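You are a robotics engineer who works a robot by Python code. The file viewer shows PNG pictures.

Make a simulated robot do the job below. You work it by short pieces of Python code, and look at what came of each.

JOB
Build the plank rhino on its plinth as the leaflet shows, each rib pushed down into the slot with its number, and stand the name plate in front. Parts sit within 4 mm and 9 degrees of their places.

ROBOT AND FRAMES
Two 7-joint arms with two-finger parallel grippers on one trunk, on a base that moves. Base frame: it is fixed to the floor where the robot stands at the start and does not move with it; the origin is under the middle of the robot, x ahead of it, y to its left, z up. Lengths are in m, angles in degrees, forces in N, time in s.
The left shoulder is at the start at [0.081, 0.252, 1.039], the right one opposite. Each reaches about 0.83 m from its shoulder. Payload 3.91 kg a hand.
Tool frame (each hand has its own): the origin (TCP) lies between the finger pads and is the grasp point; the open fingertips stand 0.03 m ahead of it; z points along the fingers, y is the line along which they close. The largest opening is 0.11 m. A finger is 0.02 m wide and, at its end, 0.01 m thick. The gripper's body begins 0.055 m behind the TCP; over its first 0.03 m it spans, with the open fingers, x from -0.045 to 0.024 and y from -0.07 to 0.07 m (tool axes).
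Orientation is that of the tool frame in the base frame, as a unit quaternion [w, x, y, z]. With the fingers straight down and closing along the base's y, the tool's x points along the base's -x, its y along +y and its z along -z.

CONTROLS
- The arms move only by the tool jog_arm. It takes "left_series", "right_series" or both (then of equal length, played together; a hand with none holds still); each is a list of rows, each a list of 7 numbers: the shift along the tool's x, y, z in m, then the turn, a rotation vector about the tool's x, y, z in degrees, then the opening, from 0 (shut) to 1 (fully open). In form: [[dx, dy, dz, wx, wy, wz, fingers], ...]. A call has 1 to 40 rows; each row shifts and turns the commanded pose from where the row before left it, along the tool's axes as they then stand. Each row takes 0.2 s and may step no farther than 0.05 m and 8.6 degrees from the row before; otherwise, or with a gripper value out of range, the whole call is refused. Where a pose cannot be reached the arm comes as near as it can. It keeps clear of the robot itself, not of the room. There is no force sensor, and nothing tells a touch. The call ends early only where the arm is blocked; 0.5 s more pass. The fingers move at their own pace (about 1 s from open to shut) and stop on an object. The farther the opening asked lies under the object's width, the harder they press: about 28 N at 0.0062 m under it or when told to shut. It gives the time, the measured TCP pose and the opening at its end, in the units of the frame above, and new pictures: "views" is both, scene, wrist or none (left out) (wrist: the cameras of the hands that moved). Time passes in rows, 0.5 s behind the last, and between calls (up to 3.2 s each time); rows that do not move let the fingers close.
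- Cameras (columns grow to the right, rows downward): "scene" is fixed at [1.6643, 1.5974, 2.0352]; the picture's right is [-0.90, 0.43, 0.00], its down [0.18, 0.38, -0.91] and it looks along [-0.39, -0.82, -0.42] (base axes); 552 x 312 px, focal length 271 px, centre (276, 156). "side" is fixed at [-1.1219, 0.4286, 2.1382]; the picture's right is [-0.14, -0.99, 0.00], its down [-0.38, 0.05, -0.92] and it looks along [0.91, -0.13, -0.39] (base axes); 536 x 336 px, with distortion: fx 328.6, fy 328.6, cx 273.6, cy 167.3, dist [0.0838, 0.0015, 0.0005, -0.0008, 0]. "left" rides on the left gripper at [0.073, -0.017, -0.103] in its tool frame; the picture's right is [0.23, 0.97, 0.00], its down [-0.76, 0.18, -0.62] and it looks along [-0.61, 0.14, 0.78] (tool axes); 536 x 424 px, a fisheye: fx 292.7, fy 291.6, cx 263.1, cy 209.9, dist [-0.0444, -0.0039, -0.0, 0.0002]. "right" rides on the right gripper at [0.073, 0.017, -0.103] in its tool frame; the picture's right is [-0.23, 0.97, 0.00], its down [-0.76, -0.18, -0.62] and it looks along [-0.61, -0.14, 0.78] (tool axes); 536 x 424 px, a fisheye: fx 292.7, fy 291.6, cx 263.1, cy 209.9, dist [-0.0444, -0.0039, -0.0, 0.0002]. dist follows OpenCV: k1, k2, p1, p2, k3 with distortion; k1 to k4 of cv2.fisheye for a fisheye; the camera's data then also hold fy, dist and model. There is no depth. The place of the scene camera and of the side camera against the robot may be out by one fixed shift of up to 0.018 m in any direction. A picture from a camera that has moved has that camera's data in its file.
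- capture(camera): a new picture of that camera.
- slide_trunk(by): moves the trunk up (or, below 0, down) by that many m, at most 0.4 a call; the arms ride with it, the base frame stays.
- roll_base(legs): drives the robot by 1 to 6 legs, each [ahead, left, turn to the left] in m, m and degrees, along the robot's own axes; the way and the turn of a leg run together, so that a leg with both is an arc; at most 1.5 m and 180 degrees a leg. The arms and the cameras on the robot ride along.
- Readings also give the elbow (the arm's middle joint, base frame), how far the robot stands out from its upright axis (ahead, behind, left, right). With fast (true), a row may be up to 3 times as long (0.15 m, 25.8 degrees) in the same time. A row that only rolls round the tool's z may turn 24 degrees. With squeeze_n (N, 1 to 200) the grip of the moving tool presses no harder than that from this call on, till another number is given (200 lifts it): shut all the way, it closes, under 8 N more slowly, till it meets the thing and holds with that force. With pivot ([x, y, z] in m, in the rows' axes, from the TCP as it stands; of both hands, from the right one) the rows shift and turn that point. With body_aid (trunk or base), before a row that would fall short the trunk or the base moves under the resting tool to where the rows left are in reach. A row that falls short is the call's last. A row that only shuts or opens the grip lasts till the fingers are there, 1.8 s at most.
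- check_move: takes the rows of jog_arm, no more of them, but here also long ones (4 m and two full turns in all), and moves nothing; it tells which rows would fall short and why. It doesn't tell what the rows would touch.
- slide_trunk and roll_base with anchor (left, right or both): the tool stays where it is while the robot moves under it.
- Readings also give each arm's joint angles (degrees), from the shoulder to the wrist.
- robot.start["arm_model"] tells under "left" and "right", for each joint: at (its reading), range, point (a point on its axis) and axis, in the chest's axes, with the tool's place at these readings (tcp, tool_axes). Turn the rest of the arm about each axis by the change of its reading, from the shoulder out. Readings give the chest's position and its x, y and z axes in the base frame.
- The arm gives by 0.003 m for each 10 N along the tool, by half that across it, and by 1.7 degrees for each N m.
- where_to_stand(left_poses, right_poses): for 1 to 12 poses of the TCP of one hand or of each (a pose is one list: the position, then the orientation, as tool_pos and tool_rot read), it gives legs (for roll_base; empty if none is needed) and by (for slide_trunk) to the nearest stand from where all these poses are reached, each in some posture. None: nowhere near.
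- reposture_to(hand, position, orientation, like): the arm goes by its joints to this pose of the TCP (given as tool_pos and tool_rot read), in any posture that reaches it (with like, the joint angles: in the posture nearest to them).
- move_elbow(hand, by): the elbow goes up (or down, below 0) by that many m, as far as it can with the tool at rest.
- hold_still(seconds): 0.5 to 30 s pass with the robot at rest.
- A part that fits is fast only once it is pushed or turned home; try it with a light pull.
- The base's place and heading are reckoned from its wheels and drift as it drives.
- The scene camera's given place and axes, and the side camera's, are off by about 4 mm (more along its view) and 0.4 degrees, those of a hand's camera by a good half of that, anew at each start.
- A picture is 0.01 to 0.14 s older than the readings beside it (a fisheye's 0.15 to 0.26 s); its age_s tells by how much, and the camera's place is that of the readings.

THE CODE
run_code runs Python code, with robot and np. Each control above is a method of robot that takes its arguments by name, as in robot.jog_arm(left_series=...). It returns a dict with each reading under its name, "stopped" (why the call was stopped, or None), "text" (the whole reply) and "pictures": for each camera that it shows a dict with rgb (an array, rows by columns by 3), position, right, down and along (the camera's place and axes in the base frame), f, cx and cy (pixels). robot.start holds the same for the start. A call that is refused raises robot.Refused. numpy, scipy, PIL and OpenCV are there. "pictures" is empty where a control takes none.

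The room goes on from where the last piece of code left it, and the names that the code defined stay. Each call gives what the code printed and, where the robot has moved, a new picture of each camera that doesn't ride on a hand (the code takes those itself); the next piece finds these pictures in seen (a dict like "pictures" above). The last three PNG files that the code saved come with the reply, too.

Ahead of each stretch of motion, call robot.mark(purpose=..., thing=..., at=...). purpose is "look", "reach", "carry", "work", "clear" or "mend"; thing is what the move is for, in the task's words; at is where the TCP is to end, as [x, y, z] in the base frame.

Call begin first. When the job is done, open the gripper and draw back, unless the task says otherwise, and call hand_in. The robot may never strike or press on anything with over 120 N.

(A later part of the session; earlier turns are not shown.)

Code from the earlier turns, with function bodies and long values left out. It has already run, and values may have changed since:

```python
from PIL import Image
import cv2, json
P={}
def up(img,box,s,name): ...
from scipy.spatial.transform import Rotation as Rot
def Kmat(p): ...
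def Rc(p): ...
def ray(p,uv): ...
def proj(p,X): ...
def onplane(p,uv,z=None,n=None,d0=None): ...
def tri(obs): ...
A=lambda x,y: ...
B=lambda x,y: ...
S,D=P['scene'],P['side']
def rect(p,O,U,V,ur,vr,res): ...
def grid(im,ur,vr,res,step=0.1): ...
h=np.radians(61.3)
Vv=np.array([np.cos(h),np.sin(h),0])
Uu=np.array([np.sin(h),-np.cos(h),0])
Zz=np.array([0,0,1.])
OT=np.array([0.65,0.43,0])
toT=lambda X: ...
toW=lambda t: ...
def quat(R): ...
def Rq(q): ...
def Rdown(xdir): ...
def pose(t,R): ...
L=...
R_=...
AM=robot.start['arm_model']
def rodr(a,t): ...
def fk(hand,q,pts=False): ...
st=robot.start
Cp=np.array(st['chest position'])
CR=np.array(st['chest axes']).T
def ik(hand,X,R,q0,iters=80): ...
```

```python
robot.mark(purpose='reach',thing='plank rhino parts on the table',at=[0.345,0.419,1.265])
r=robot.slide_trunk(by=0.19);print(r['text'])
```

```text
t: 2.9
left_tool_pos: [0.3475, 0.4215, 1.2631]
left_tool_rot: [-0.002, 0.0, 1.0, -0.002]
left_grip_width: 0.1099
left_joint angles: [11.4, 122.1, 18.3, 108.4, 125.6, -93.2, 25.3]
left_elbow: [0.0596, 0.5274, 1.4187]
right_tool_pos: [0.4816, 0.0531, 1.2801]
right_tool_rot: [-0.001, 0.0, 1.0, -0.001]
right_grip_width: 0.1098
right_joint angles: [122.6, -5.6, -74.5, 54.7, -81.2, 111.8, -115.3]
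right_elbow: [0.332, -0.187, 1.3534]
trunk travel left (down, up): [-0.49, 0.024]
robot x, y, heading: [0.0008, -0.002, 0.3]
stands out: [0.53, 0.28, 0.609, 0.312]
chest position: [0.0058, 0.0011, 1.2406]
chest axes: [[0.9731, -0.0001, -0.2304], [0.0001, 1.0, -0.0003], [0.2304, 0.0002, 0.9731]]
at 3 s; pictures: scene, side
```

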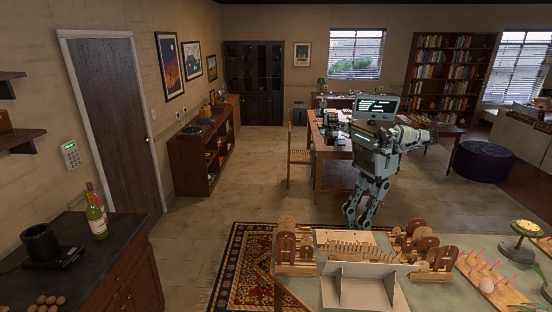

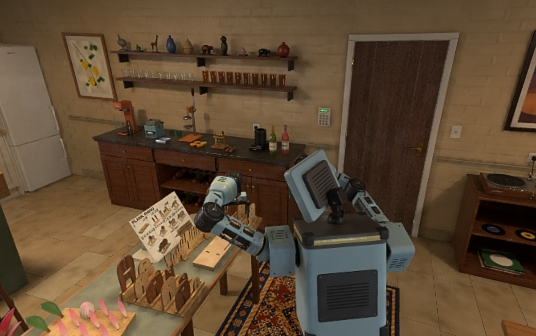

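```python
LOG=[]
def cap(c,tag=''):
    r=robot.capture(camera=c);p=r['pictures'][c]
    if c in('left','right'):
        p['tp']=np.array(r.get(c+'_tool_pos',[np.nan]*3));p['tr']=np.array(r.get(c+'_tool_rot',[np.nan]*4))
    p['cam']=c;p['tag']=tag;LOG.append(p);return p
r=robot.capture(camera='left');print(r.keys(), r['text'])
S=cap('scene');D=cap('side');l=cap('left');rr=cap('right')
ur=(-0.5,0.5);vr=(0.1,1.6)
im1=grid(rect(S,[0,0.13,0],[1,0,0],[0,0,1],ur,vr,0.002),ur,vr,0.002)
Image.fromarray(im1).save('a.png')
up(D['rgb'],(100,170,300,336),5,'b.png')
Image.fromarray(np.hstack([l['rgb'],rr['rgb']])).save('c.png')
```

```text
dict_keys(['stopped', 'text', 'taken', 'pictures']) taken
at 3 s; pictures: a.png, b.png, c.png
```

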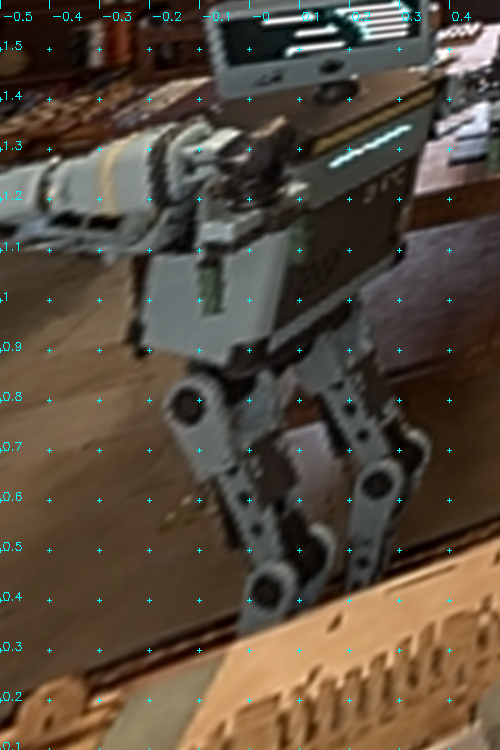

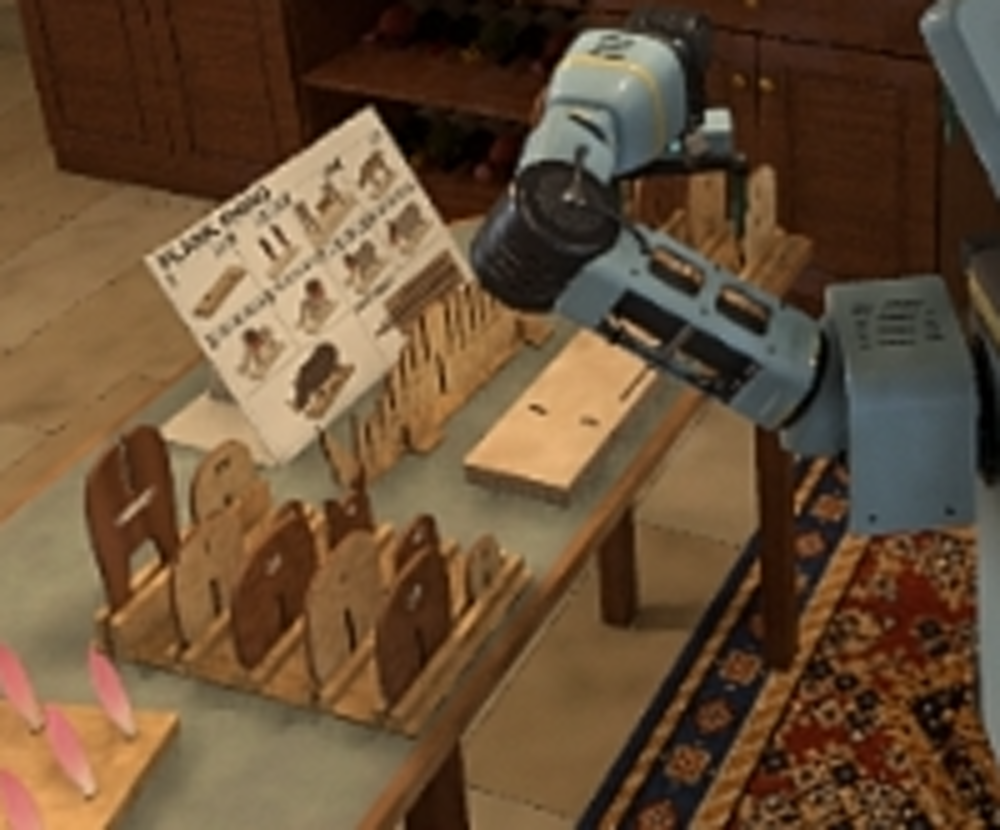

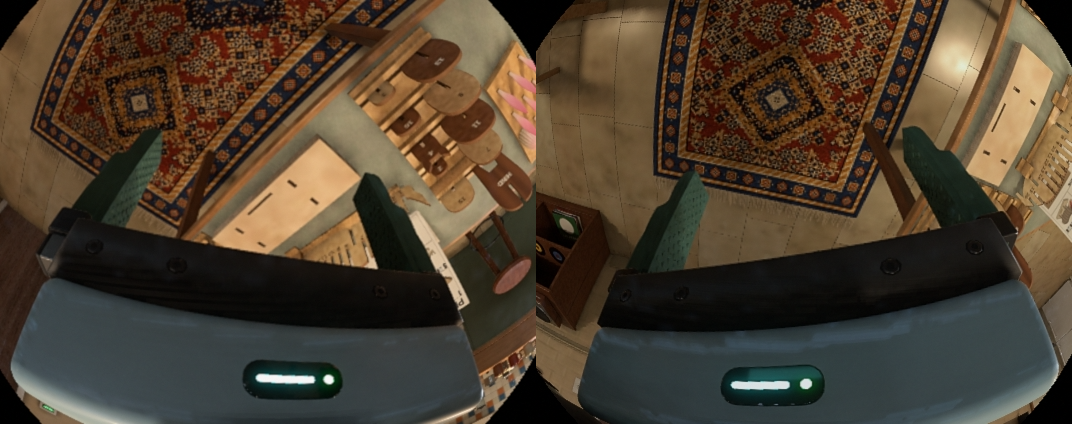

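```python
print('legs',toT(onplane(l,(329,29),0)),toT(onplane(l,(182,226),0)),toT(onplane(rr,(866-536,125),0)),toT(onplane(D,(100+778/5,170+665/5),0)))
up(l['rgb'],(180,0,536,290),3,'a.png')
up(rr['rgb'],(330,0,536,290),4,'b.png')
ur=(-0.7,0.6);vr=(-0.1,0.6)
ims=[grid(rect(p,OT+[0,0,0.80],Uu,Vv,ur,vr,0.0013),ur,vr,0.0013) for p in (l,rr)]
Image.fromarray(np.vstack(ims)).save('c.png')
```

```text
legs [-0.4884  0.0395  0.    ] [0.9382 0.215  0.    ] [0.392  0.0408 0.    ] [0.3932 0.0422 0.    ]
at 3 s; pictures: a.png, b.png, c.png
```

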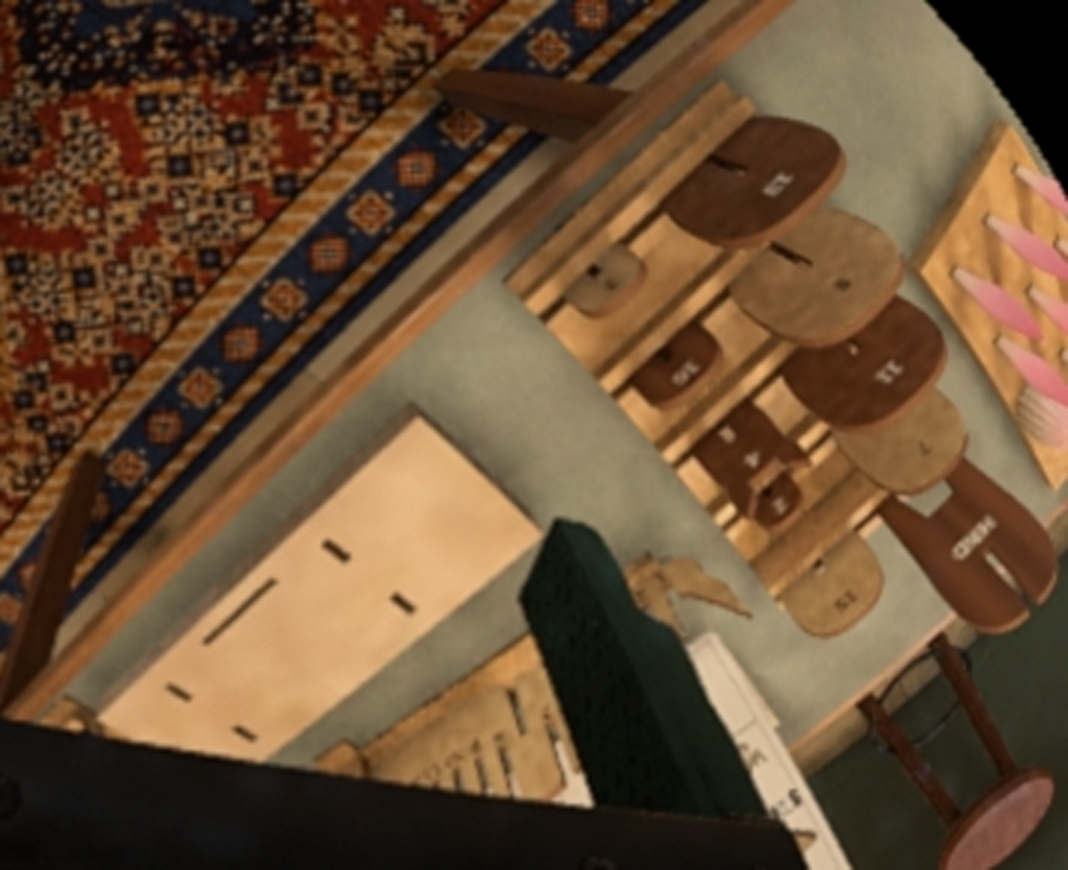

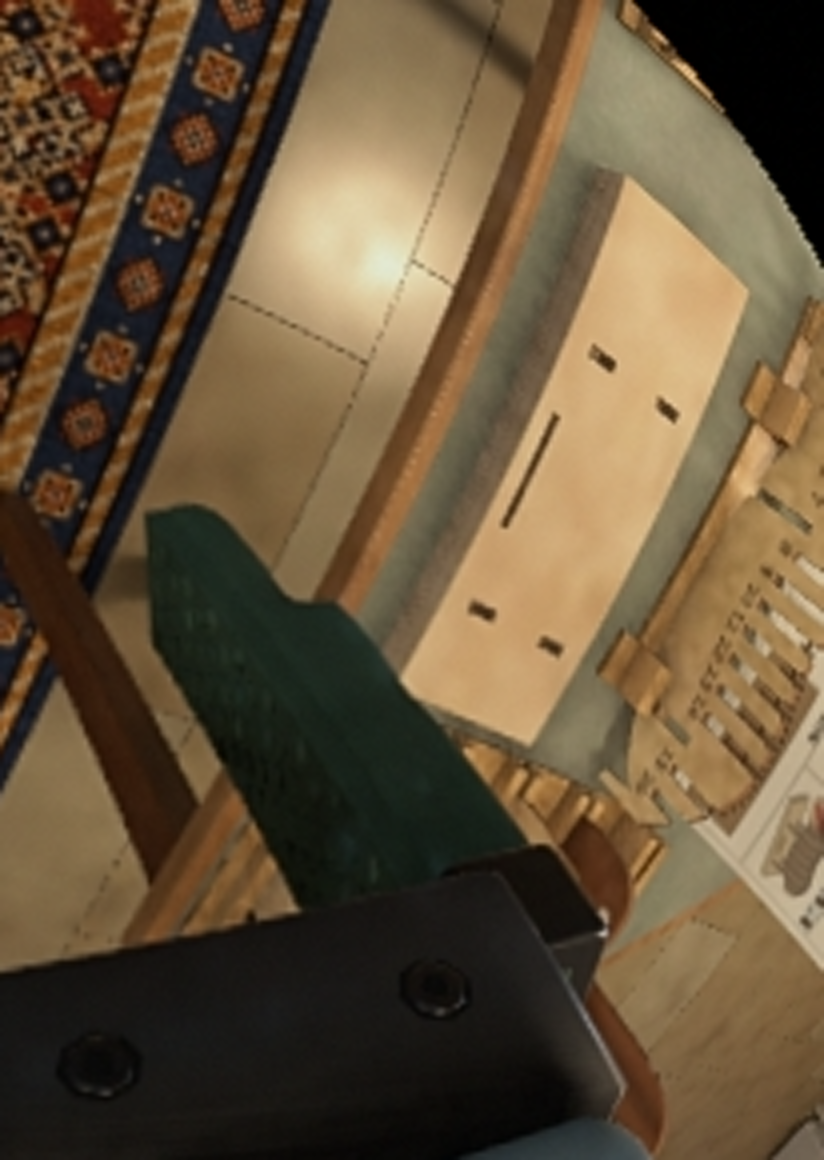

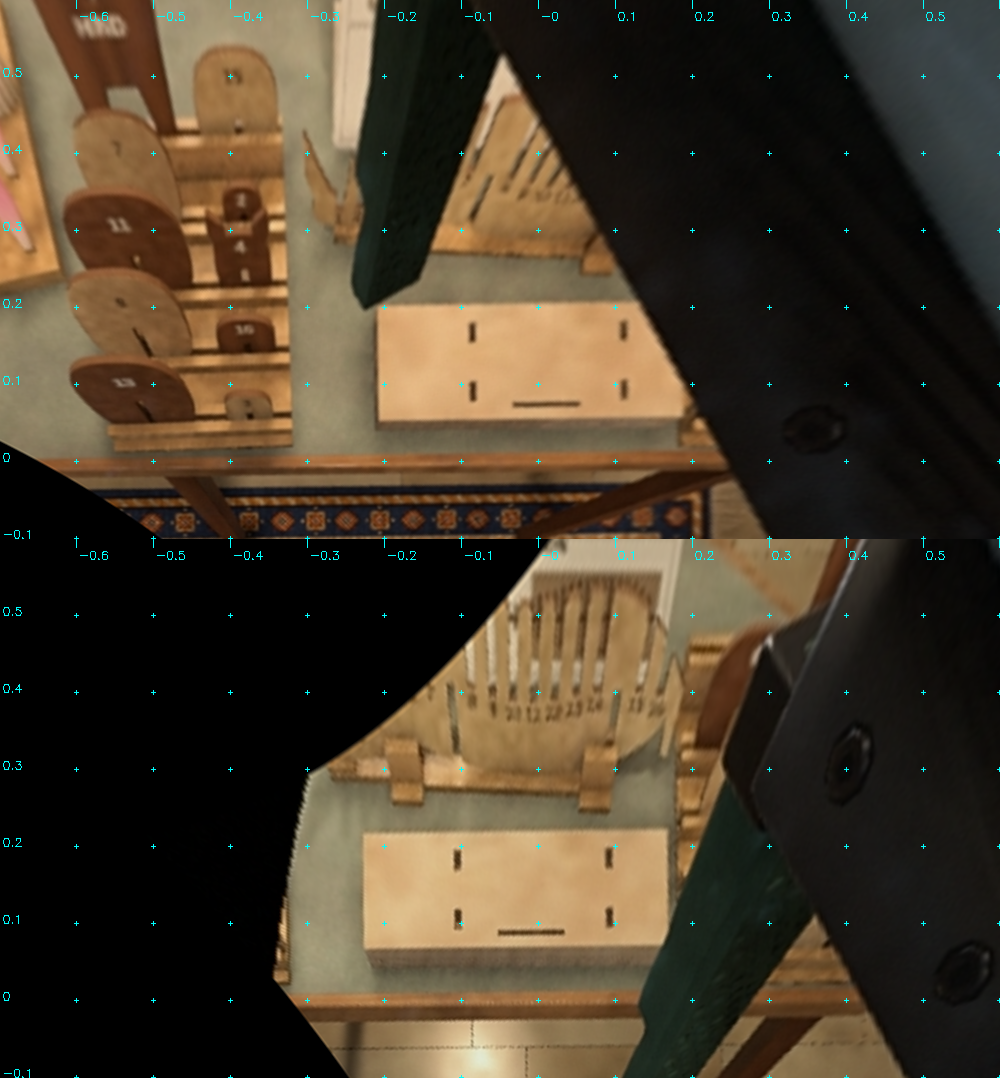

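```python
Cp=np.array([0.0058,0,1.2406]);CR=np.array([[0.9731,0,-0.2304],[0,1,0],[0.2304,0,0.9731]]).T
for hand,sg,q0 in(('left',1,[100,20,-70,90,80,-100,50]),):
 for d in (0.19,0.21,0.23):
    print(hand,'d',d)
    C=Cp
    for t,xd in [([-0.45,0.38,1.02],[0,-1,0]),([-0.45,0.38,1.2],[0,-1,0]),([-0.45,0.05,0.95],[0,-1,0]),([-0.33,0.38,0.89],[0,-1,0]),([-0.33,0.30,0.86],[0,-1,0]),([-0.33,0.05,0.86],[0,-1,0]),([-0.28,0.05,0.84],[0,-1,0]),([0.19,0.12,1.0],[-1,0,0]),([0.19,0.12,1.2],[-1,0,0]),([-0.15,0.12,1.0],[-1,0,0]),([-0.15,0.12,1.2],[-1,0,0]),([0.04,0.07,0.86],[0,-1,0]),([0.04,0.12,1.2],[0,-1,0])]:
        X=CR.T@(np.array([t[1]+d,-t[0]*sg,t[2]])-C);R=CR.T@Rdown([xd[0],xd[1]*sg,0])
        q,e,mg=ik(hand,X,R,q0)
        print('  ',t,xd,np.round(q),round(e,4),round(mg), (C+CR@fk(hand,q,True)[2][3]).round(2))
```

```text
left d 0.19
   [-0.45, 0.38, 1.02] [0, -1, 0] [ 97.  49. -84.  62.  86. -90. 102.] 0.0 25 [0.26 0.49 1.21]
   [-0.45, 0.38, 1.2] [0, -1, 0] [ 122.   45.  -96.   53.   96. -104.   98.] 0.0 11 [0.27 0.46 1.31]
   [-0.45, 0.05, 0.95] [0, -1, 0] [ 56. 103. -70. 134.  78. -64. 125.] 0.0 10 [-0.    0.58  1.28]
   [-0.33, 0.38, 0.89] [0, -1, 0] [ 80.  38. -76.  65.  74. -82. 116.] 0.0 33 [0.28 0.44 1.13]
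   [-0.33, 0.3, 0.86] [0, -1, 0] [ 70.  49. -73.  87.  69. -80. 126.] 0.0 35 [0.23 0.48 1.11]
   [-0.33, 0.05, 0.86] [0, -1, 0] [ 33.  77. -59. 136.  53. -75. 150.] 0.0 8 [0.07 0.57 1.15]
   [-0.28, 0.05, 0.84] [0, -1, 0] [ 21.  62. -46. 135.  45. -88. 150.] 0.0 9 [0.07 0.54 1.06]
   [0.19, 0.12, 1.0] [-1, 0, 0] [100. -19. -95.  80.  88. -86.  99.] 0.0 4 [0.33 0.12 1.22]
   [0.19, 0.12, 1.2] [-1, 0, 0] [128. -19. -86.  74. 114. -92.  94.] 0.0 4 [0.3  0.12 1.37]
   [-0.15, 0.12, 1.0] [-1, 0, 0] [101.  43. -97. 134.  83. -85.  92.] 0.0 10 [0.29 0.46 1.22]
   [-0.15, 0.12, 1.2] [-1, 0, 0] [129.  42. -88. 127. 118. -94.  86.] 0.0 17 [0.26 0.45 1.35]
   [0.04, 0.07, 0.86] [0, -1, 0] [  30.   -2.  -59.  110.   15. -115.  156.] 0.0225 0 [0.14 0.21 0.92]
   [0.04, 0.12, 1.2] [0, -1, 0] [ 153.    4. -111.  105.  138.  -68.  172.] 0.0004 0 [0.25 0.25 1.48]
left d 0.21
   [-0.45, 0.38, 1.02] [0, -1, 0] [ 97.  45. -82.  53.  85. -90.  98.] 0.0 25 [0.28 0.46 1.21]
   [-0.45, 0.38, 1.2] [0, -1, 0] [ 120.   39.  -94.   43.   94. -104.   94.] 0.0 11 [0.29 0.44 1.31]
   [-0.45, 0.05, 0.95] [0, -1, 0] [ 57. 100. -68. 131.  79. -67. 125.] 0.0 13 [0.01 0.58 1.27]
   [-0.33, 0.38, 0.89] [0, -1, 0] [ 81.  34. -75.  57.  74. -82. 112.] 0.0 33 [0.3  0.42 1.13]
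   [-0.33, 0.3, 0.86] [0, -1, 0] [ 72.  46. -73.  81.  70. -80. 124.] 0.0 35 [0.24 0.47 1.11]
   [-0.33, 0.05, 0.86] [0, -1, 0] [ 37.  75. -59. 133.  55. -76. 148.] 0.0 11 [0.08 0.57 1.14]
   [-0.28, 0.05, 0.84] [0, -1, 0] [ 27.  61. -49. 132.  47. -87. 149.] 0.0 12 [0.09 0.53 1.06]
   [0.19, 0.12, 1.0] [-1, 0, 0] [100. -19. -95.  77.  87. -86.  96.] 0.0 4 [0.33 0.12 1.21]
   [0.19, 0.12, 1.2] [-1, 0, 0] [127. -19. -87.  70. 113. -93.  90.] 0.0 4 [0.3  0.12 1.36]
   [-0.15, 0.12, 1.0] [-1, 0, 0] [101.  42. -97. 130.  83. -85.  88.] 0.0 14 [0.29 0.45 1.22]
   [-0.15, 0.12, 1.2] [-1, 0, 0] [129.  42. -89. 124. 116. -94.  83.] 0.0 20 [0.27 0.45 1.35]
   [0.04, 0.07, 0.86] [0, -1, 0] [  35.   -1.  -59.  107.   20. -115.  157.] 0.013 0 [0.16 0.22 0.93]
   [0.04, 0.12, 1.2] [0, -1, 0] [ 148.    5. -109.  102.  134.  -72.  172.] 0.0004 0 [0.27 0.25 1.47]
left d 0.23
   [-0.45, 0.38, 1.02] [0, -1, 0] [ 97.  39. -80.  43.  82. -91.  93.] 0.0 24 [0.3  0.44 1.21]
   [-0.45, 0.38, 1.2] [0, -1, 0] [ 117.   31.  -87.   27.   87. -105.   86.] 0.0 10 [0.32 0.4  1.31]
   [-0.45, 0.05, 0.95] [0, -1, 0] [ 58.  97. -67. 128.  80. -70. 124.] 0.0 16 [0.03 0.59 1.25]
   [-0.33, 0.38, 0.89] [0, -1, 0] [ 82.  29. -74.  47.  73. -81. 107.] 0.0 34 [0.31 0.39 1.13]
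   [-0.33, 0.3, 0.86] [0, -1, 0] [ 74.  43. -74.  75.  71. -80. 121.] 0.0 35 [0.26 0.46 1.11]
   [-0.33, 0.05, 0.86] [0, -1, 0] [ 40.  73. -59. 130.  57. -77. 146.] 0.0 14 [0.09 0.56 1.13]
   [-0.28, 0.05, 0.84] [0, -1, 0] [ 32.  60. -52. 129.  49. -87. 149.] 0.0 15 [0.1  0.53 1.07]
   [0.19, 0.12, 1.0] [-1, 0, 0] [ 99. -19. -94.  73.  87. -86.  92.] 0.0 4 [0.33 0.12 1.21]
   [0.19, 0.12, 1.2] [-1, 0, 0] [126. -19. -87.  66. 112. -94.  87.] 0.0 4 [0.3  0.11 1.36]
   [-0.15, 0.12, 1.0] [-1, 0, 0] [101.  42. -96. 126.  84. -85.  85.] 0.0 18 [0.29 0.45 1.22]
   [-0.15, 0.12, 1.2] [-1, 0, 0] [129.  41. -90. 120. 115. -95.  80.] 0.0 20 [0.27 0.45 1.35]
   [0.04, 0.07, 0.86] [0, -1, 0] [  37.   -1.  -58.  104.   22. -115.  156.] 0.0064 0 [0.17 0.22 0.94]
   [0.04, 0.12, 1.2] [0, -1, 0] [ 144.    6. -106.   99.  129.  -76.  172.] 0.0001 0 [0.29 0.26 1.45]
at 3 s; pictures: none, as the robot has not moved
```

```python
ST={}
def upd(r):
    for k,v in r.items():
        if k not in('pictures','text'): ST[k]=v
    return r
upd(robot.start)
tgt=toW([-0.045,-0.50,0])[:2]-np.array([0.0008,-0.002])
th=np.radians(61.0)
a=np.radians(0.3)+th/2
b=np.array([[np.cos(a),np.sin(a)],[-np.sin(a),np.cos(a)]])@tgt/(np.sin(th/2)/(th/2))
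print(b)
robot.mark(purpose='reach',thing='plank rhino parts on the table',at=[float(x) for x in toW([-0.1,0.27,1.28])])
r=upd(robot.roll_base(legs=[[float(b[0]),float(b[1]),61.0]]));print(r['text'])
x,y,hh=r['robot x, y, heading'];print(toT([x,y,0]))
l=cap('left');rr=cap('right')
ur=(-0.7,0.6);vr=(-0.3,0.4)
ims=[grid(rect(p,OT+[0,0,0.80],Uu,Vv,ur,vr,0.0013),ur,vr,0.0013) for p in (l,rr)]
Image.fromarray(np.vstack(ims)).save('c.png')
Image.fromarray(np.hstack([l['rgb'],rr['rgb']])).save('b.png')
```

```text
[ 0.3411 -0.185 ]
t: 6.4
left_tool_pos: [0.1909, 0.5155, 1.2647]
left_tool_rot: [0.0, -0.491, 0.871, -0.002]
left_grip_width: 0.1099
left_joint angles: [11.6, 122.0, 18.3, 108.5, 125.6, -93.3, 25.4]
left_elbow: [-0.0529, 0.3259, 1.4175]
right_tool_pos: [0.5751, 0.439, 1.2814]
right_tool_rot: [0.0, -0.491, 0.871, -0.001]
right_grip_width: 0.1098
right_joint angles: [122.7, -5.6, -74.5, 54.7, -81.2, 111.9, -115.4]
right_elbow: [0.7039, 0.1867, 1.3566]
trunk travel left (down, up): [-0.489, 0.025]
robot x, y, heading: [0.3687, 0.0025, 58.8]
stands out: [0.53, 0.28, 0.608, 0.312]
chest position: [0.3734, 0.0066, 1.241]
chest axes: [[0.5049, 0.832, -0.23], [-0.8549, 0.5188, 0.0002], [0.1195, 0.1965, 0.9732]]
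[-0.0414 -0.5101  0.    ]
at 6 s; pictures: scene, side, c.png, b.png
```

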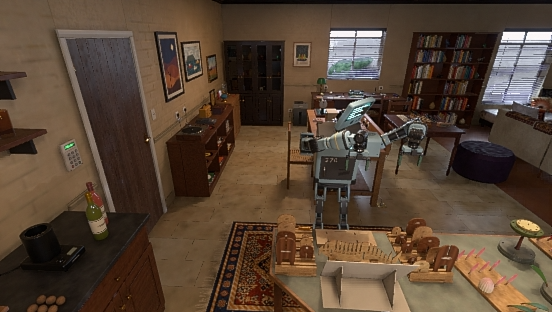

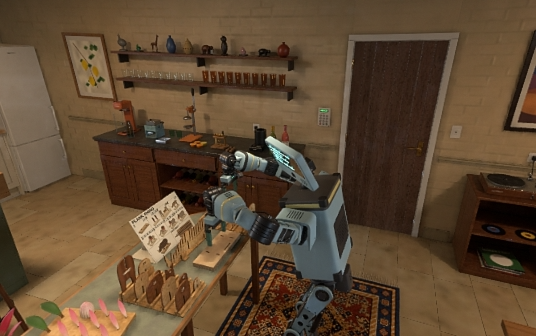

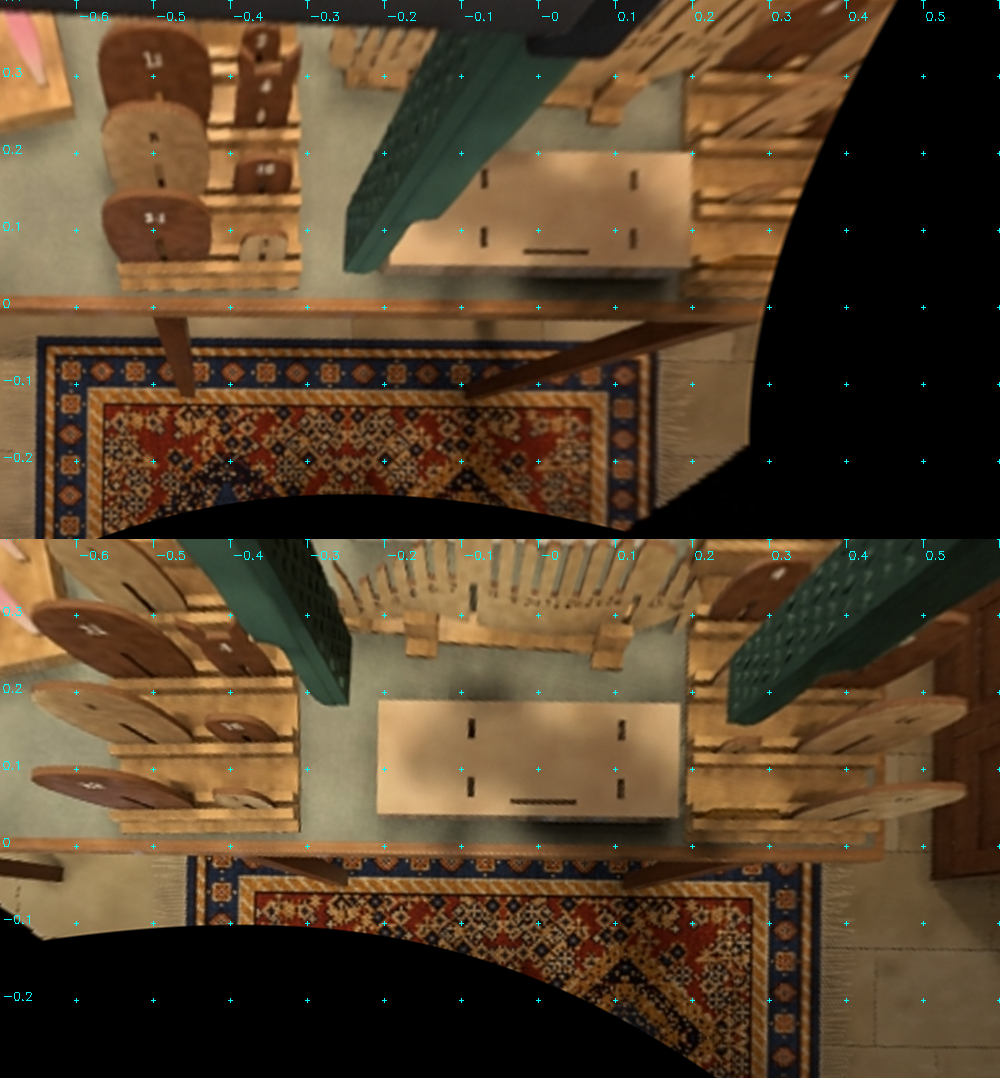

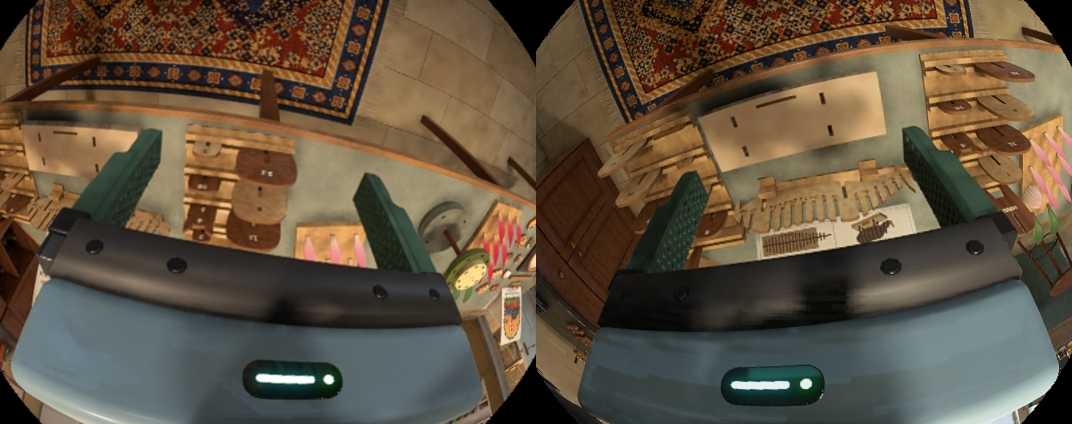

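```python
x,y,hh=ST['robot x, y, heading']
tgt=toW([-0.045,-0.217,0])[:2]-np.array([x,y]);a=np.radians((hh+61.3)/2)
b=np.array([[np.cos(a),np.sin(a)],[-np.sin(a),np.cos(a)]])@tgt
r=upd(robot.roll_base(legs=[[float(b[0]),float(b[1]),61.3-hh]]));print(r['text'])
x,y,hh=r['robot x, y, heading'];print(toT([x,y,0]))
l=cap('left');rr=cap('right')
def rot(im): return np.ascontiguousarray(im[::-1,::-1])
def top(p,s=2.2,rows=300): return rot(cv2.resize(p['rgb'][:rows],None,fx=s,fy=s,interpolation=cv2.INTER_CUBIC))
Image.fromarray(top(l)).save('a.png');Image.fromarray(top(rr)).save('b.png')
```

```text
t: 9.0
left_tool_pos: [0.3045, 0.7629, 1.2657]
left_tool_rot: [0.001, -0.509, 0.861, -0.002]
left_grip_width: 0.1099
left_joint angles: [11.6, 122.0, 18.3, 108.5, 125.6, -93.3, 25.4]
left_elbow: [0.0698, 0.5679, 1.4189]
right_tool_pos: [0.6924, 0.7053, 1.2813]
right_tool_rot: [0.001, -0.508, 0.861, 0.0]
right_grip_width: 0.1098
right_joint angles: [122.8, -5.6, -74.5, 54.6, -81.2, 111.9, -115.4]
right_elbow: [0.8302, 0.458, 1.3527]
trunk travel left (down, up): [-0.489, 0.025]
robot x, y, heading: [0.5034, 0.2601, 60.9]
stands out: [0.528, 0.28, 0.608, 0.312]
chest position: [0.5089, 0.2632, 1.2406]
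chest axes: [[0.4692, 0.8529, -0.229], [-0.8762, 0.482, 0.0], [0.1104, 0.2006, 0.9734]]
[-0.047  -0.2194  0.    ]
at 9 s; pictures: scene, side, a.png, b.png
```

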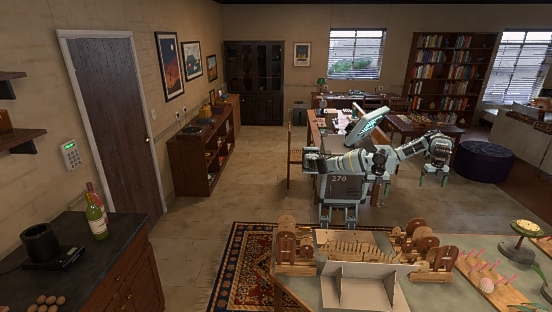

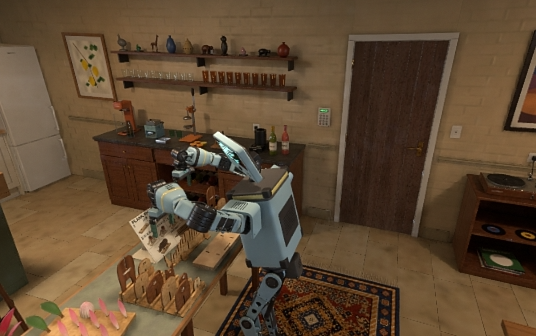

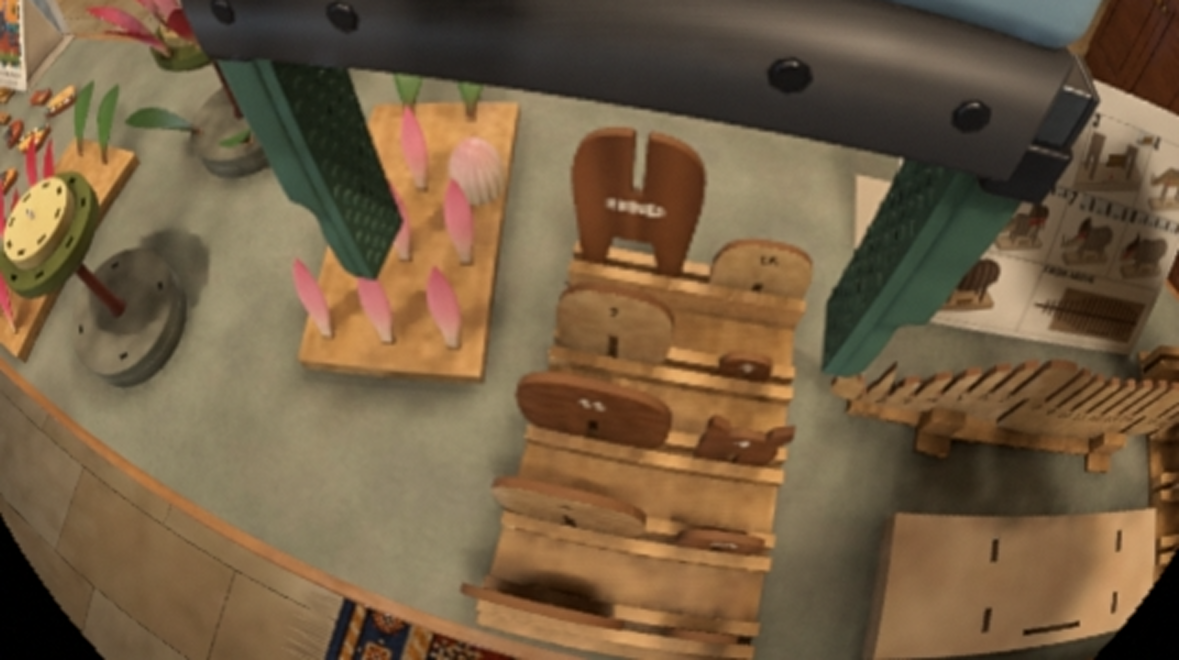

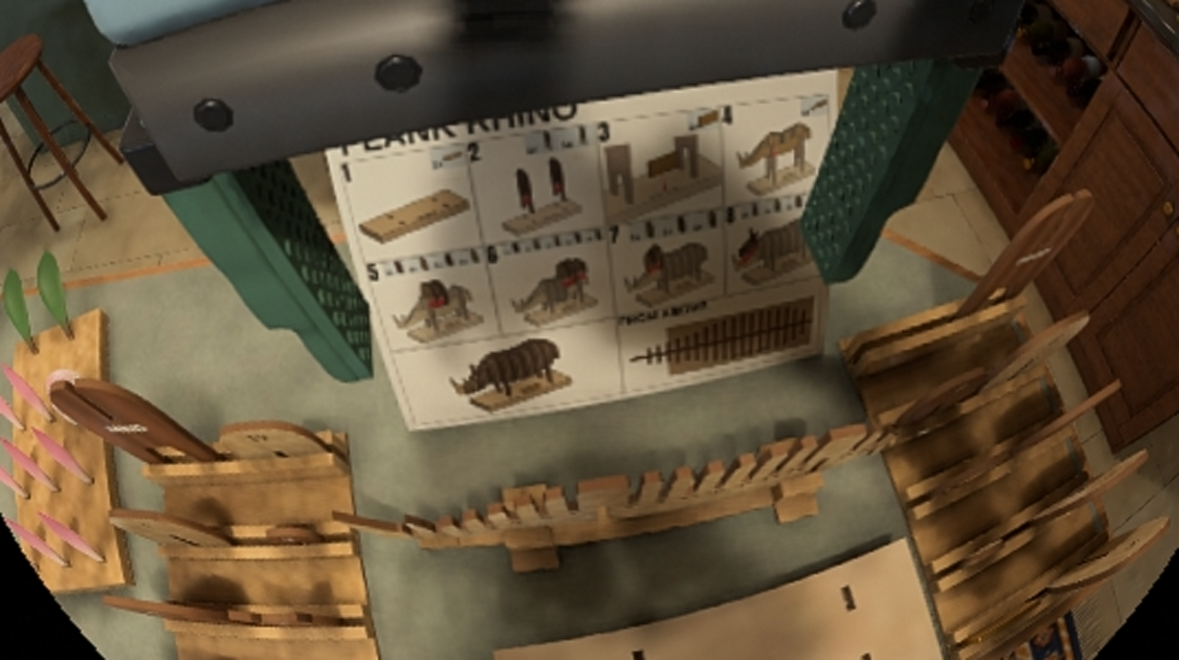

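```python
def T2(x,y,s=2.2,rows=300): return (536-(x+0.5)/s-0.5, rows-(y+0.5)/s-0.5)
def triT(obs):
    X,e=tri(obs);return toT(X),e
print('horn tip',triT([(l,T2(832,379)),(rr,T2(333,515))]))
print('mortise',triT([(l,T2(1118,541)),(rr,T2(849,597))]))
print('leaflet BR',triT([(l,T2(1133,353)),(rr,T2(824,357))]))
print('spine top',triT([(l,T2(1060,368)),(rr,T2(602,484))]))
print('hind top',triT([(l,T2(641,132)),(rr,T2(66,392))]))
print('plinth corner',triT([(l,T2(895,515)),(rr,T2(494,652))]))
print('rack corner',triT([(l,T2(575,247)),(rr,T2(132,446))]))
def showv(p,v,ur,zr,res,step=0.05): return grid(rect(p,OT+v*Vv,Uu,Zz,ur,zr,res),ur,zr,res,step)
def showz(p,z,ur,vr,res,step=0.05): return grid(rect(p,OT+z*Zz,Uu,Vv,ur,vr,res),ur,vr,res,step)
def showu(p,u,vr,zr,res,step=0.05): return grid(rect(p,OT+u*Uu,Vv,Zz,vr,zr,res),vr,zr,res,step)
def save(im,n): Image.fromarray(np.ascontiguousarray(im)).save(n+'.png')
lb=np.array([0,0.42,0.805]);lt=np.array([0,0.555,1.07]);ldir=(lt-lb)/np.linalg.norm(lt-lb)
LD=ldir[1]*Vv+ldir[2]*Zz
def leaf(p,ur=(-0.28,0.18),vr=(-0.01,0.31),res=0.0004): return rect(p,toW(lb),Uu,LD,ur,vr,res)
save(leaf(rr),'a')
```

```text
horn tip (array([-0.2995,  0.2933,  0.8856]), [array([0.8, 5.7]), array([-3.1, -5.4])])
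mortise (array([0.0984, 0.1411, 0.8275]), [array([-0.6, -1.3]), array([1.5, 1.3])])
leaflet BR (array([0.164 , 0.3837, 0.8164]), [array([-0.8, -2.2]), array([2. , 2.2])])
spine top (array([-0.0873,  0.2867,  0.9428]), [array([-0.4, -1.2]), array([1. , 1.3])])
hind top (array([-0.4876,  0.3708,  1.0365]), [array([-0.4, -2.7]), array([1.2, 2.1])])
plinth corner (array([-0.2037,  0.177 ,  0.8288]), [array([-0.4, -1.4]), array([1. , 1.3])])
rack corner (array([-0.5457,  0.3853,  0.8614]), [array([0.2, 1.3]), array([-0.7, -1.2])])
at 9 s; pictures: a.png
```

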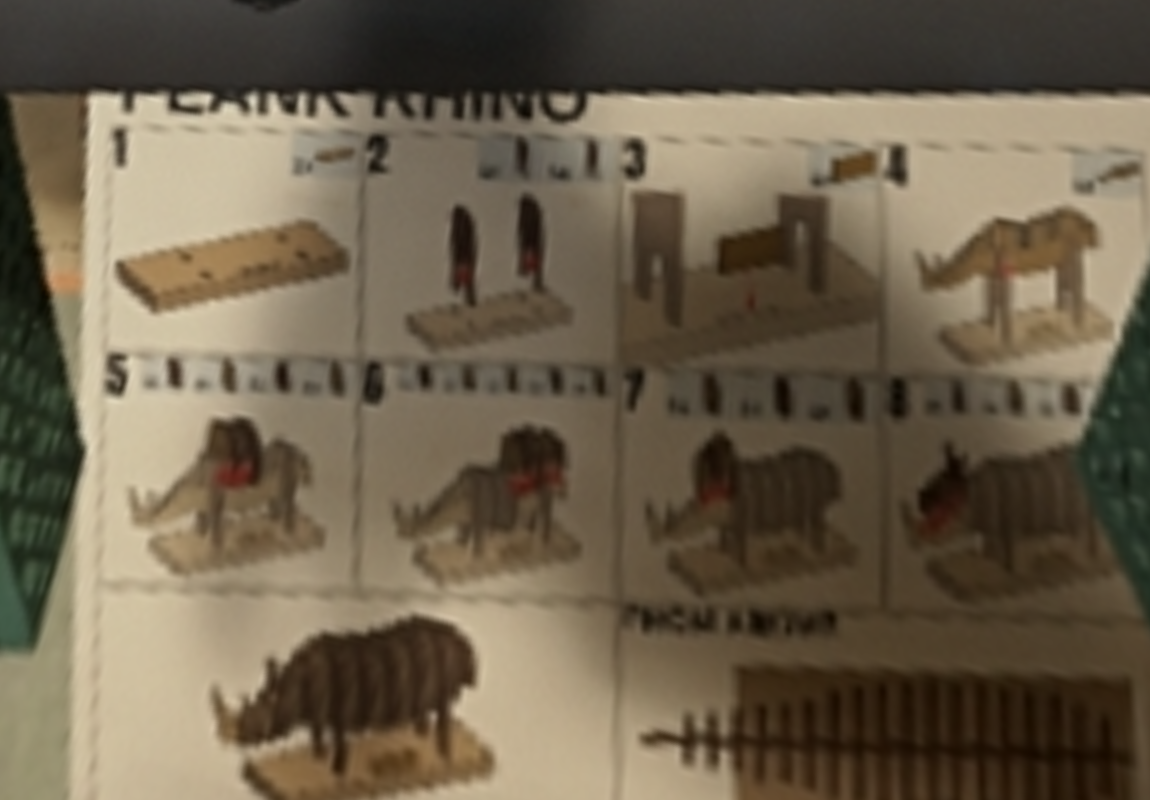

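```python
from scipy.spatial.transform import Slerp
GR={'left':1.0,'right':1.0}
def cur(h): return np.array(ST[h+'_tool_pos']),Rq(ST[h+'_tool_rot'])
def dense(p0,R0,g0,wps,blend=0.04):
    # wps: list of (pos,R,g); corners rounded by quadratic blends
    Pn=[np.array(p0)]+[np.array(w[0]) for w in wps];Rs=[R0]+[w[1] for w in wps];G=[g0]+[w[2] for w in wps]
    n=len(Pn)-1
    bl=[0]+[ (wps[i][3] if len(wps[i])>3 else blend) for i in range(n)]
    Ls=[max(np.linalg.norm(Pn[i+1]-Pn[i]),1e-6) for i in range(n)]
    s=np.linspace(0,n,n*200+1);out=[]
    sl=Slerp(np.arange(n+1),Rot.from_matrix(np.array(Rs)))
    lin=lambda t:Pn[min(int(t),n-1)]+(t-min(int(t),n-1))*(Pn[min(int(t),n-1)+1]-Pn[min(int(t),n-1)])
    for t in s:
        k=int(round(t));p=lin(t)
        if 0<k<n and bl[k]>0:
            a=min(0.5,bl[k]/Ls[k-1]);b=min(0.5,bl[k]/Ls[k])
            if k-a<=t<=k+b:
                w=0.5*(t-(k-a))/a if t<=k else 0.5+0.5*(t-k)/b
                p=(1-w)**2*lin(k-a)+2*w*(1-w)*Pn[k]+w*w*lin(k+b)
        out.append(p)
    return np.array(out),sl(s),np.interp(s,np.arange(n+1),G)
def plan(h,wps,v=0.04,w=7.5,blend=0.04,nmin=1,start=None,N=None,ease=True):
    p0,R0=start if start is not None else cur(h)
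    Pd,Rd,Gd=dense(p0,R0,GR[h],wps,blend)
    dl=np.linalg.norm(np.diff(Pd,axis=0),axis=1)/v
    da=np.degrees((Rd[:-1].inv()*Rd[1:]).magnitude())/w
    c=np.r_[0,np.cumsum(np.maximum(dl,da)+1e-7)];tot=c[-1]
    n=N or max(nmin,int(np.ceil(tot+(1.7 if ease and tot>1 else 0))))
    sp=np.ones(n)
    if ease and n>=4: sp[0]=0.45;sp[-1]=0.3;sp[-2]=0.7;sp[1]=0.9
    elif ease and n==3: sp=np.array([0.8,1,0.6])
    cc=np.cumsum(sp)/sp.sum()*tot
    idx=np.interp(cc,c,np.arange(len(c)))
    rows=[];pp,RR=np.array(p0),R0;poses=[]
    for k,i in enumerate(idx):
        i0=min(int(i),len(c)-2);f=i-i0
        p=Pd[i0]*(1-f)+Pd[i0+1]*f;R=(Rd[i0]*Rot.from_rotvec((Rd[i0].inv()*Rd[i0+1]).as_rotvec()*f)).as_matrix()
        g=Gd[i0]*(1-f)+Gd[i0+1]*f
        if k==n-1: p,R,g=Pd[-1],Rd[-1].as_matrix(),Gd[-1]
        rows.append([float(x) for x in np.r_[RR.T@(p-pp),np.degrees(Rot.from_matrix(RR.T@R).as_rotvec()),np.clip(g,0,1)]]);pp,RR=p,R;poses.append((p,R))
    return rows,poses
def report(h,tp=None,tR=None):
    p,R=cur(h);s='%s T=%s w=%.4f q=%s'%(h,toT(p).round(4),ST[h+'_grip_width'],np.round(ST[h+'_joint angles']).astype(int))
    if tp is not None: s+=' err(mm)=%s rot=%s'%(((toT(p)-toT(tp))*1000).round(1),np.degrees(np.array([Uu,Vv,Zz])@Rot.from_matrix(R@tR.T).as_rotvec()).round(2))
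    print(s)
def go(h,wps,check=True,kw={},**k):
    rows,poses=plan(h,wps,**k)
    if check:
        c=robot.check_move(**{h+'_series':rows})
        if 'short' in c['text'] and 'none' not in c['text'].lower()[:80]: print('CHECK',c['text'])
    return rows,poses
def Ru(deg): return rodr(Uu,np.radians(deg))
def Rv(deg): return rodr(Vv,np.radians(deg))
def Rz(deg): return rodr(Zz,np.radians(deg))
Rl=Ru(36)@Rdown(-Vv);print(toT(OT+Rl[:,2]))
rows,poses=plan('right',[(toW([-0.05,0.42,1.06]),Rl,1.0)])
print(len(rows));c=robot.check_move(right_series=rows);print(c)
```

```text
[-0.      0.5878 -0.809 ]
9
{'stopped': None, 'text': 'every row is in reach', 'every row is in reach': '', 'pictures': {}}
at 9 s; pictures: scene, side
```

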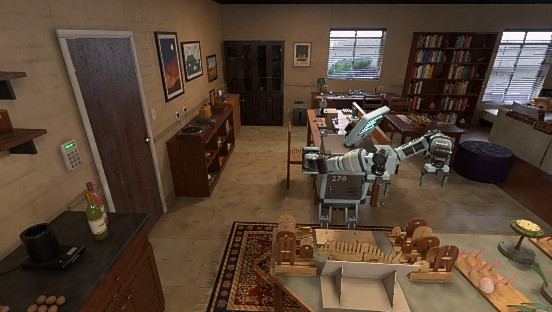

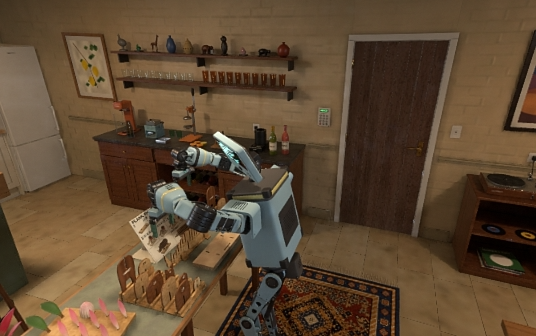

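```python
CT={}
for hd,p in(('left',l),('right',rr)):
    tp,R=cur(hd);CT[hd]=(R.T@(p['position']-tp),Rc(p)@R);print(CT[hd])
def vcam(hd,tp,R):
    p=dict(l if hd=='left' else rr);p['position']=tp+R@CT[hd][0];M=CT[hd][1]@R.T;p['right'],p['down'],p['along']=M;return p
lb=np.array([0,0.378,0.805]);lt=np.array([0,0.55,1.07]);ldir=(lt-lb)/np.linalg.norm(lt-lb);LD=ldir[1]*Vv+ldir[2]*Zz
def sim_leaf(tp,R):
    p=vcam('right',tp,R);im=rr['rgb'].copy()
    for vv in(0.09,0.17,0.19,0.27,0.30):
        X=[toW(lb)+u*Uu+vv*LD for u in np.linspace(-0.25,0.16,40)]
        cv2.polylines(im,[proj(p,X).astype(np.int32)],False,(255,0,0),1)
    for u in np.linspace(-0.25,0.16,5):
        X=[toW(lb)+u*Uu+vv*LD for vv in np.linspace(0,0.3,40)]
        cv2.polylines(im,[proj(p,X).astype(np.int32)],False,(255,0,0),1)
    return rot(im)
ims=[sim_leaf(toW(t),Ru(a)@Rdown(-Vv)) for t,a in(([-0.05,0.42,1.06],36),([-0.04,0.41,1.10],45),([-0.04,0.40,1.09],52),([-0.04,0.42,1.12],42))]
save(np.vstack([np.hstack(ims[:2]),np.hstack(ims[2:])]),'a')
```

```text
(array([ 0.0725, -0.0166, -0.1029]), array([[ 0.2279,  0.9737, -0.0008],
       [-0.7613,  0.1776, -0.6236],
       [-0.607 ,  0.1427,  0.7818]]))
(array([ 0.0742,  0.0174, -0.1051]), array([[-0.2267,  0.9739,  0.0023],
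       [-0.7622, -0.1759, -0.623 ],
       [-0.6063, -0.143 ,  0.7823]]))
at 9 s; pictures: a.png
```

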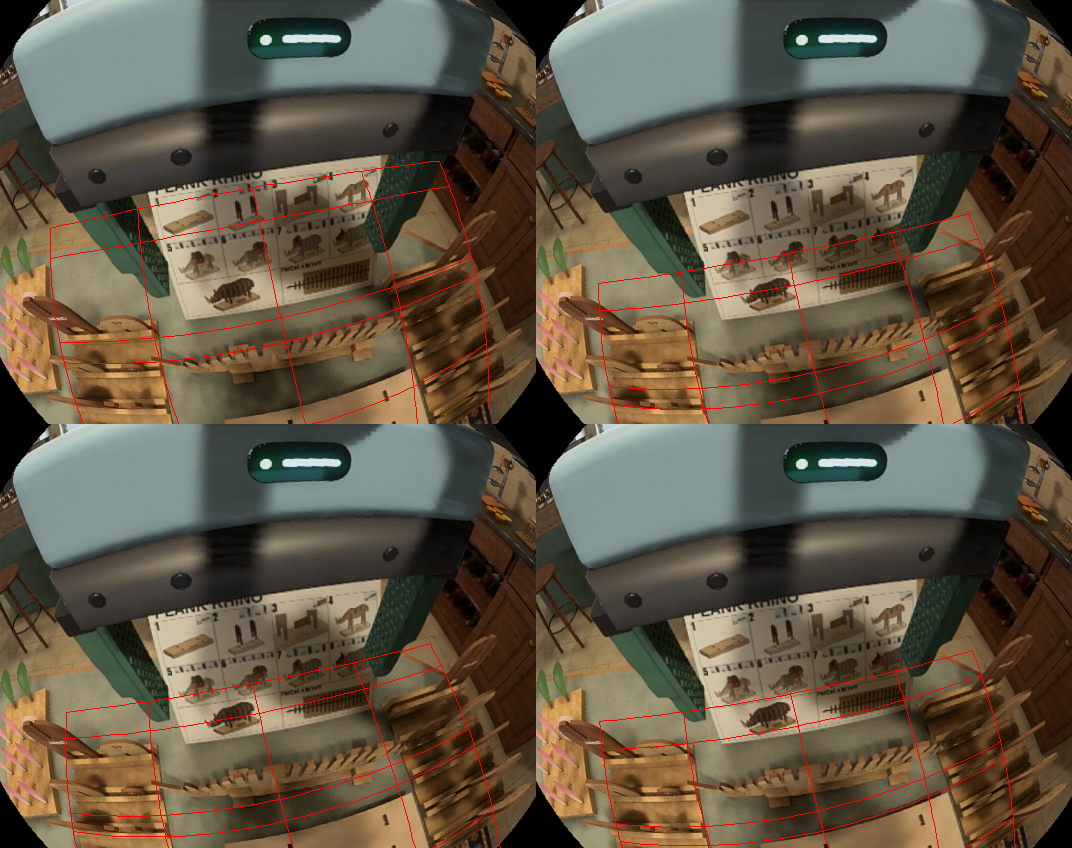

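```python
def run(h,wps,purpose=None,thing=None,sq=None,quiet=False,**k):
    rows,poses=plan(h,wps,**k)
    c=robot.check_move(**{h+'_series':rows})
    if 'every row is in reach' not in c['text']:
        print('CHECK',c['text']);raise Exception('not in reach')
    if purpose: robot.mark(purpose=purpose,thing=thing,at=[float(x) for x in wps[-1][0]])
    kw={h+'_series':rows}
    if sq: kw['squeeze_n']=sq
    r=upd(robot.jog_arm(**kw));GR[h]=rows[-1][6]
    if r['stopped']: print('STOPPED',r['stopped'],r['text'])
    if not quiet: report(h,wps[-1][0],wps[-1][1])
    return r
def cap(c,tag=''):
    p=robot.capture(camera=c)['pictures'][c];p['cam']=c;p['tag']=tag
    if c in('left','right'): p['tp'],p['tR']=cur(c);p['w']=ST[c+'_grip_width'];p['q']=ST[c+'_joint angles']
    p['id']=len(LOG);LOG.append(p);return p
for p,hd in((l,'left'),(rr,'right')): p['tp'],p['tR']=cur(hd)
l0,r0=l,rr
r=run('right',[(toW([-0.04,0.415,1.09]),Ru(43)@Rdown(-Vv),1.0)],'look','leaflet');print(r['text'])
r1=cap('right','leaflet')
save(leaf(r1,(-0.27,0.18),(0.06,0.32),0.00032),'a');save(top(r1),'b')
```

```text
right T=[-0.0422  0.4128  1.0916] w=0.1098 q=[ 110    8 -101   76 -123   68 -102] err(mm)=[-2.2 -2.2  1.6] rot=[-0.01  0.14  0.43]
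t: 11.0
left_tool_pos: [0.3062, 0.7644, 1.2648]
left_tool_rot: [0.001, -0.509, 0.861, -0.002]
left_grip_width: 0.1099
left_joint angles: [11.4, 122.0, 18.3, 108.5, 125.5, -93.1, 25.4]
left_elbow: [0.0701, 0.5659, 1.419]
right_tool_pos: [0.8112, 0.8124, 1.0916]
right_tool_rot: [0.314, -0.477, 0.799, 0.189]
right_grip_width: 0.1098
right_joint angles: [110.0, 8.1, -101.4, 76.4, -123.3, 67.8, -101.7]
right_elbow: [0.9169, 0.4394, 1.2705]
right joints allow a turn about the tool's z of: [300.0, -80.0]
trunk travel left (down, up): [-0.489, 0.025]
robot x, y, heading: [0.5034, 0.2603, 60.9]
stands out: [0.66, 0.28, 0.608, 0.34]
chest position: [0.5086, 0.2633, 1.2415]
chest axes: [[0.4694, 0.8532, -0.2272], [-0.8762, 0.482, 0.0], [0.1095, 0.1991, 0.9738]]
at 11 s; pictures: scene, side, a.png, b.png
```

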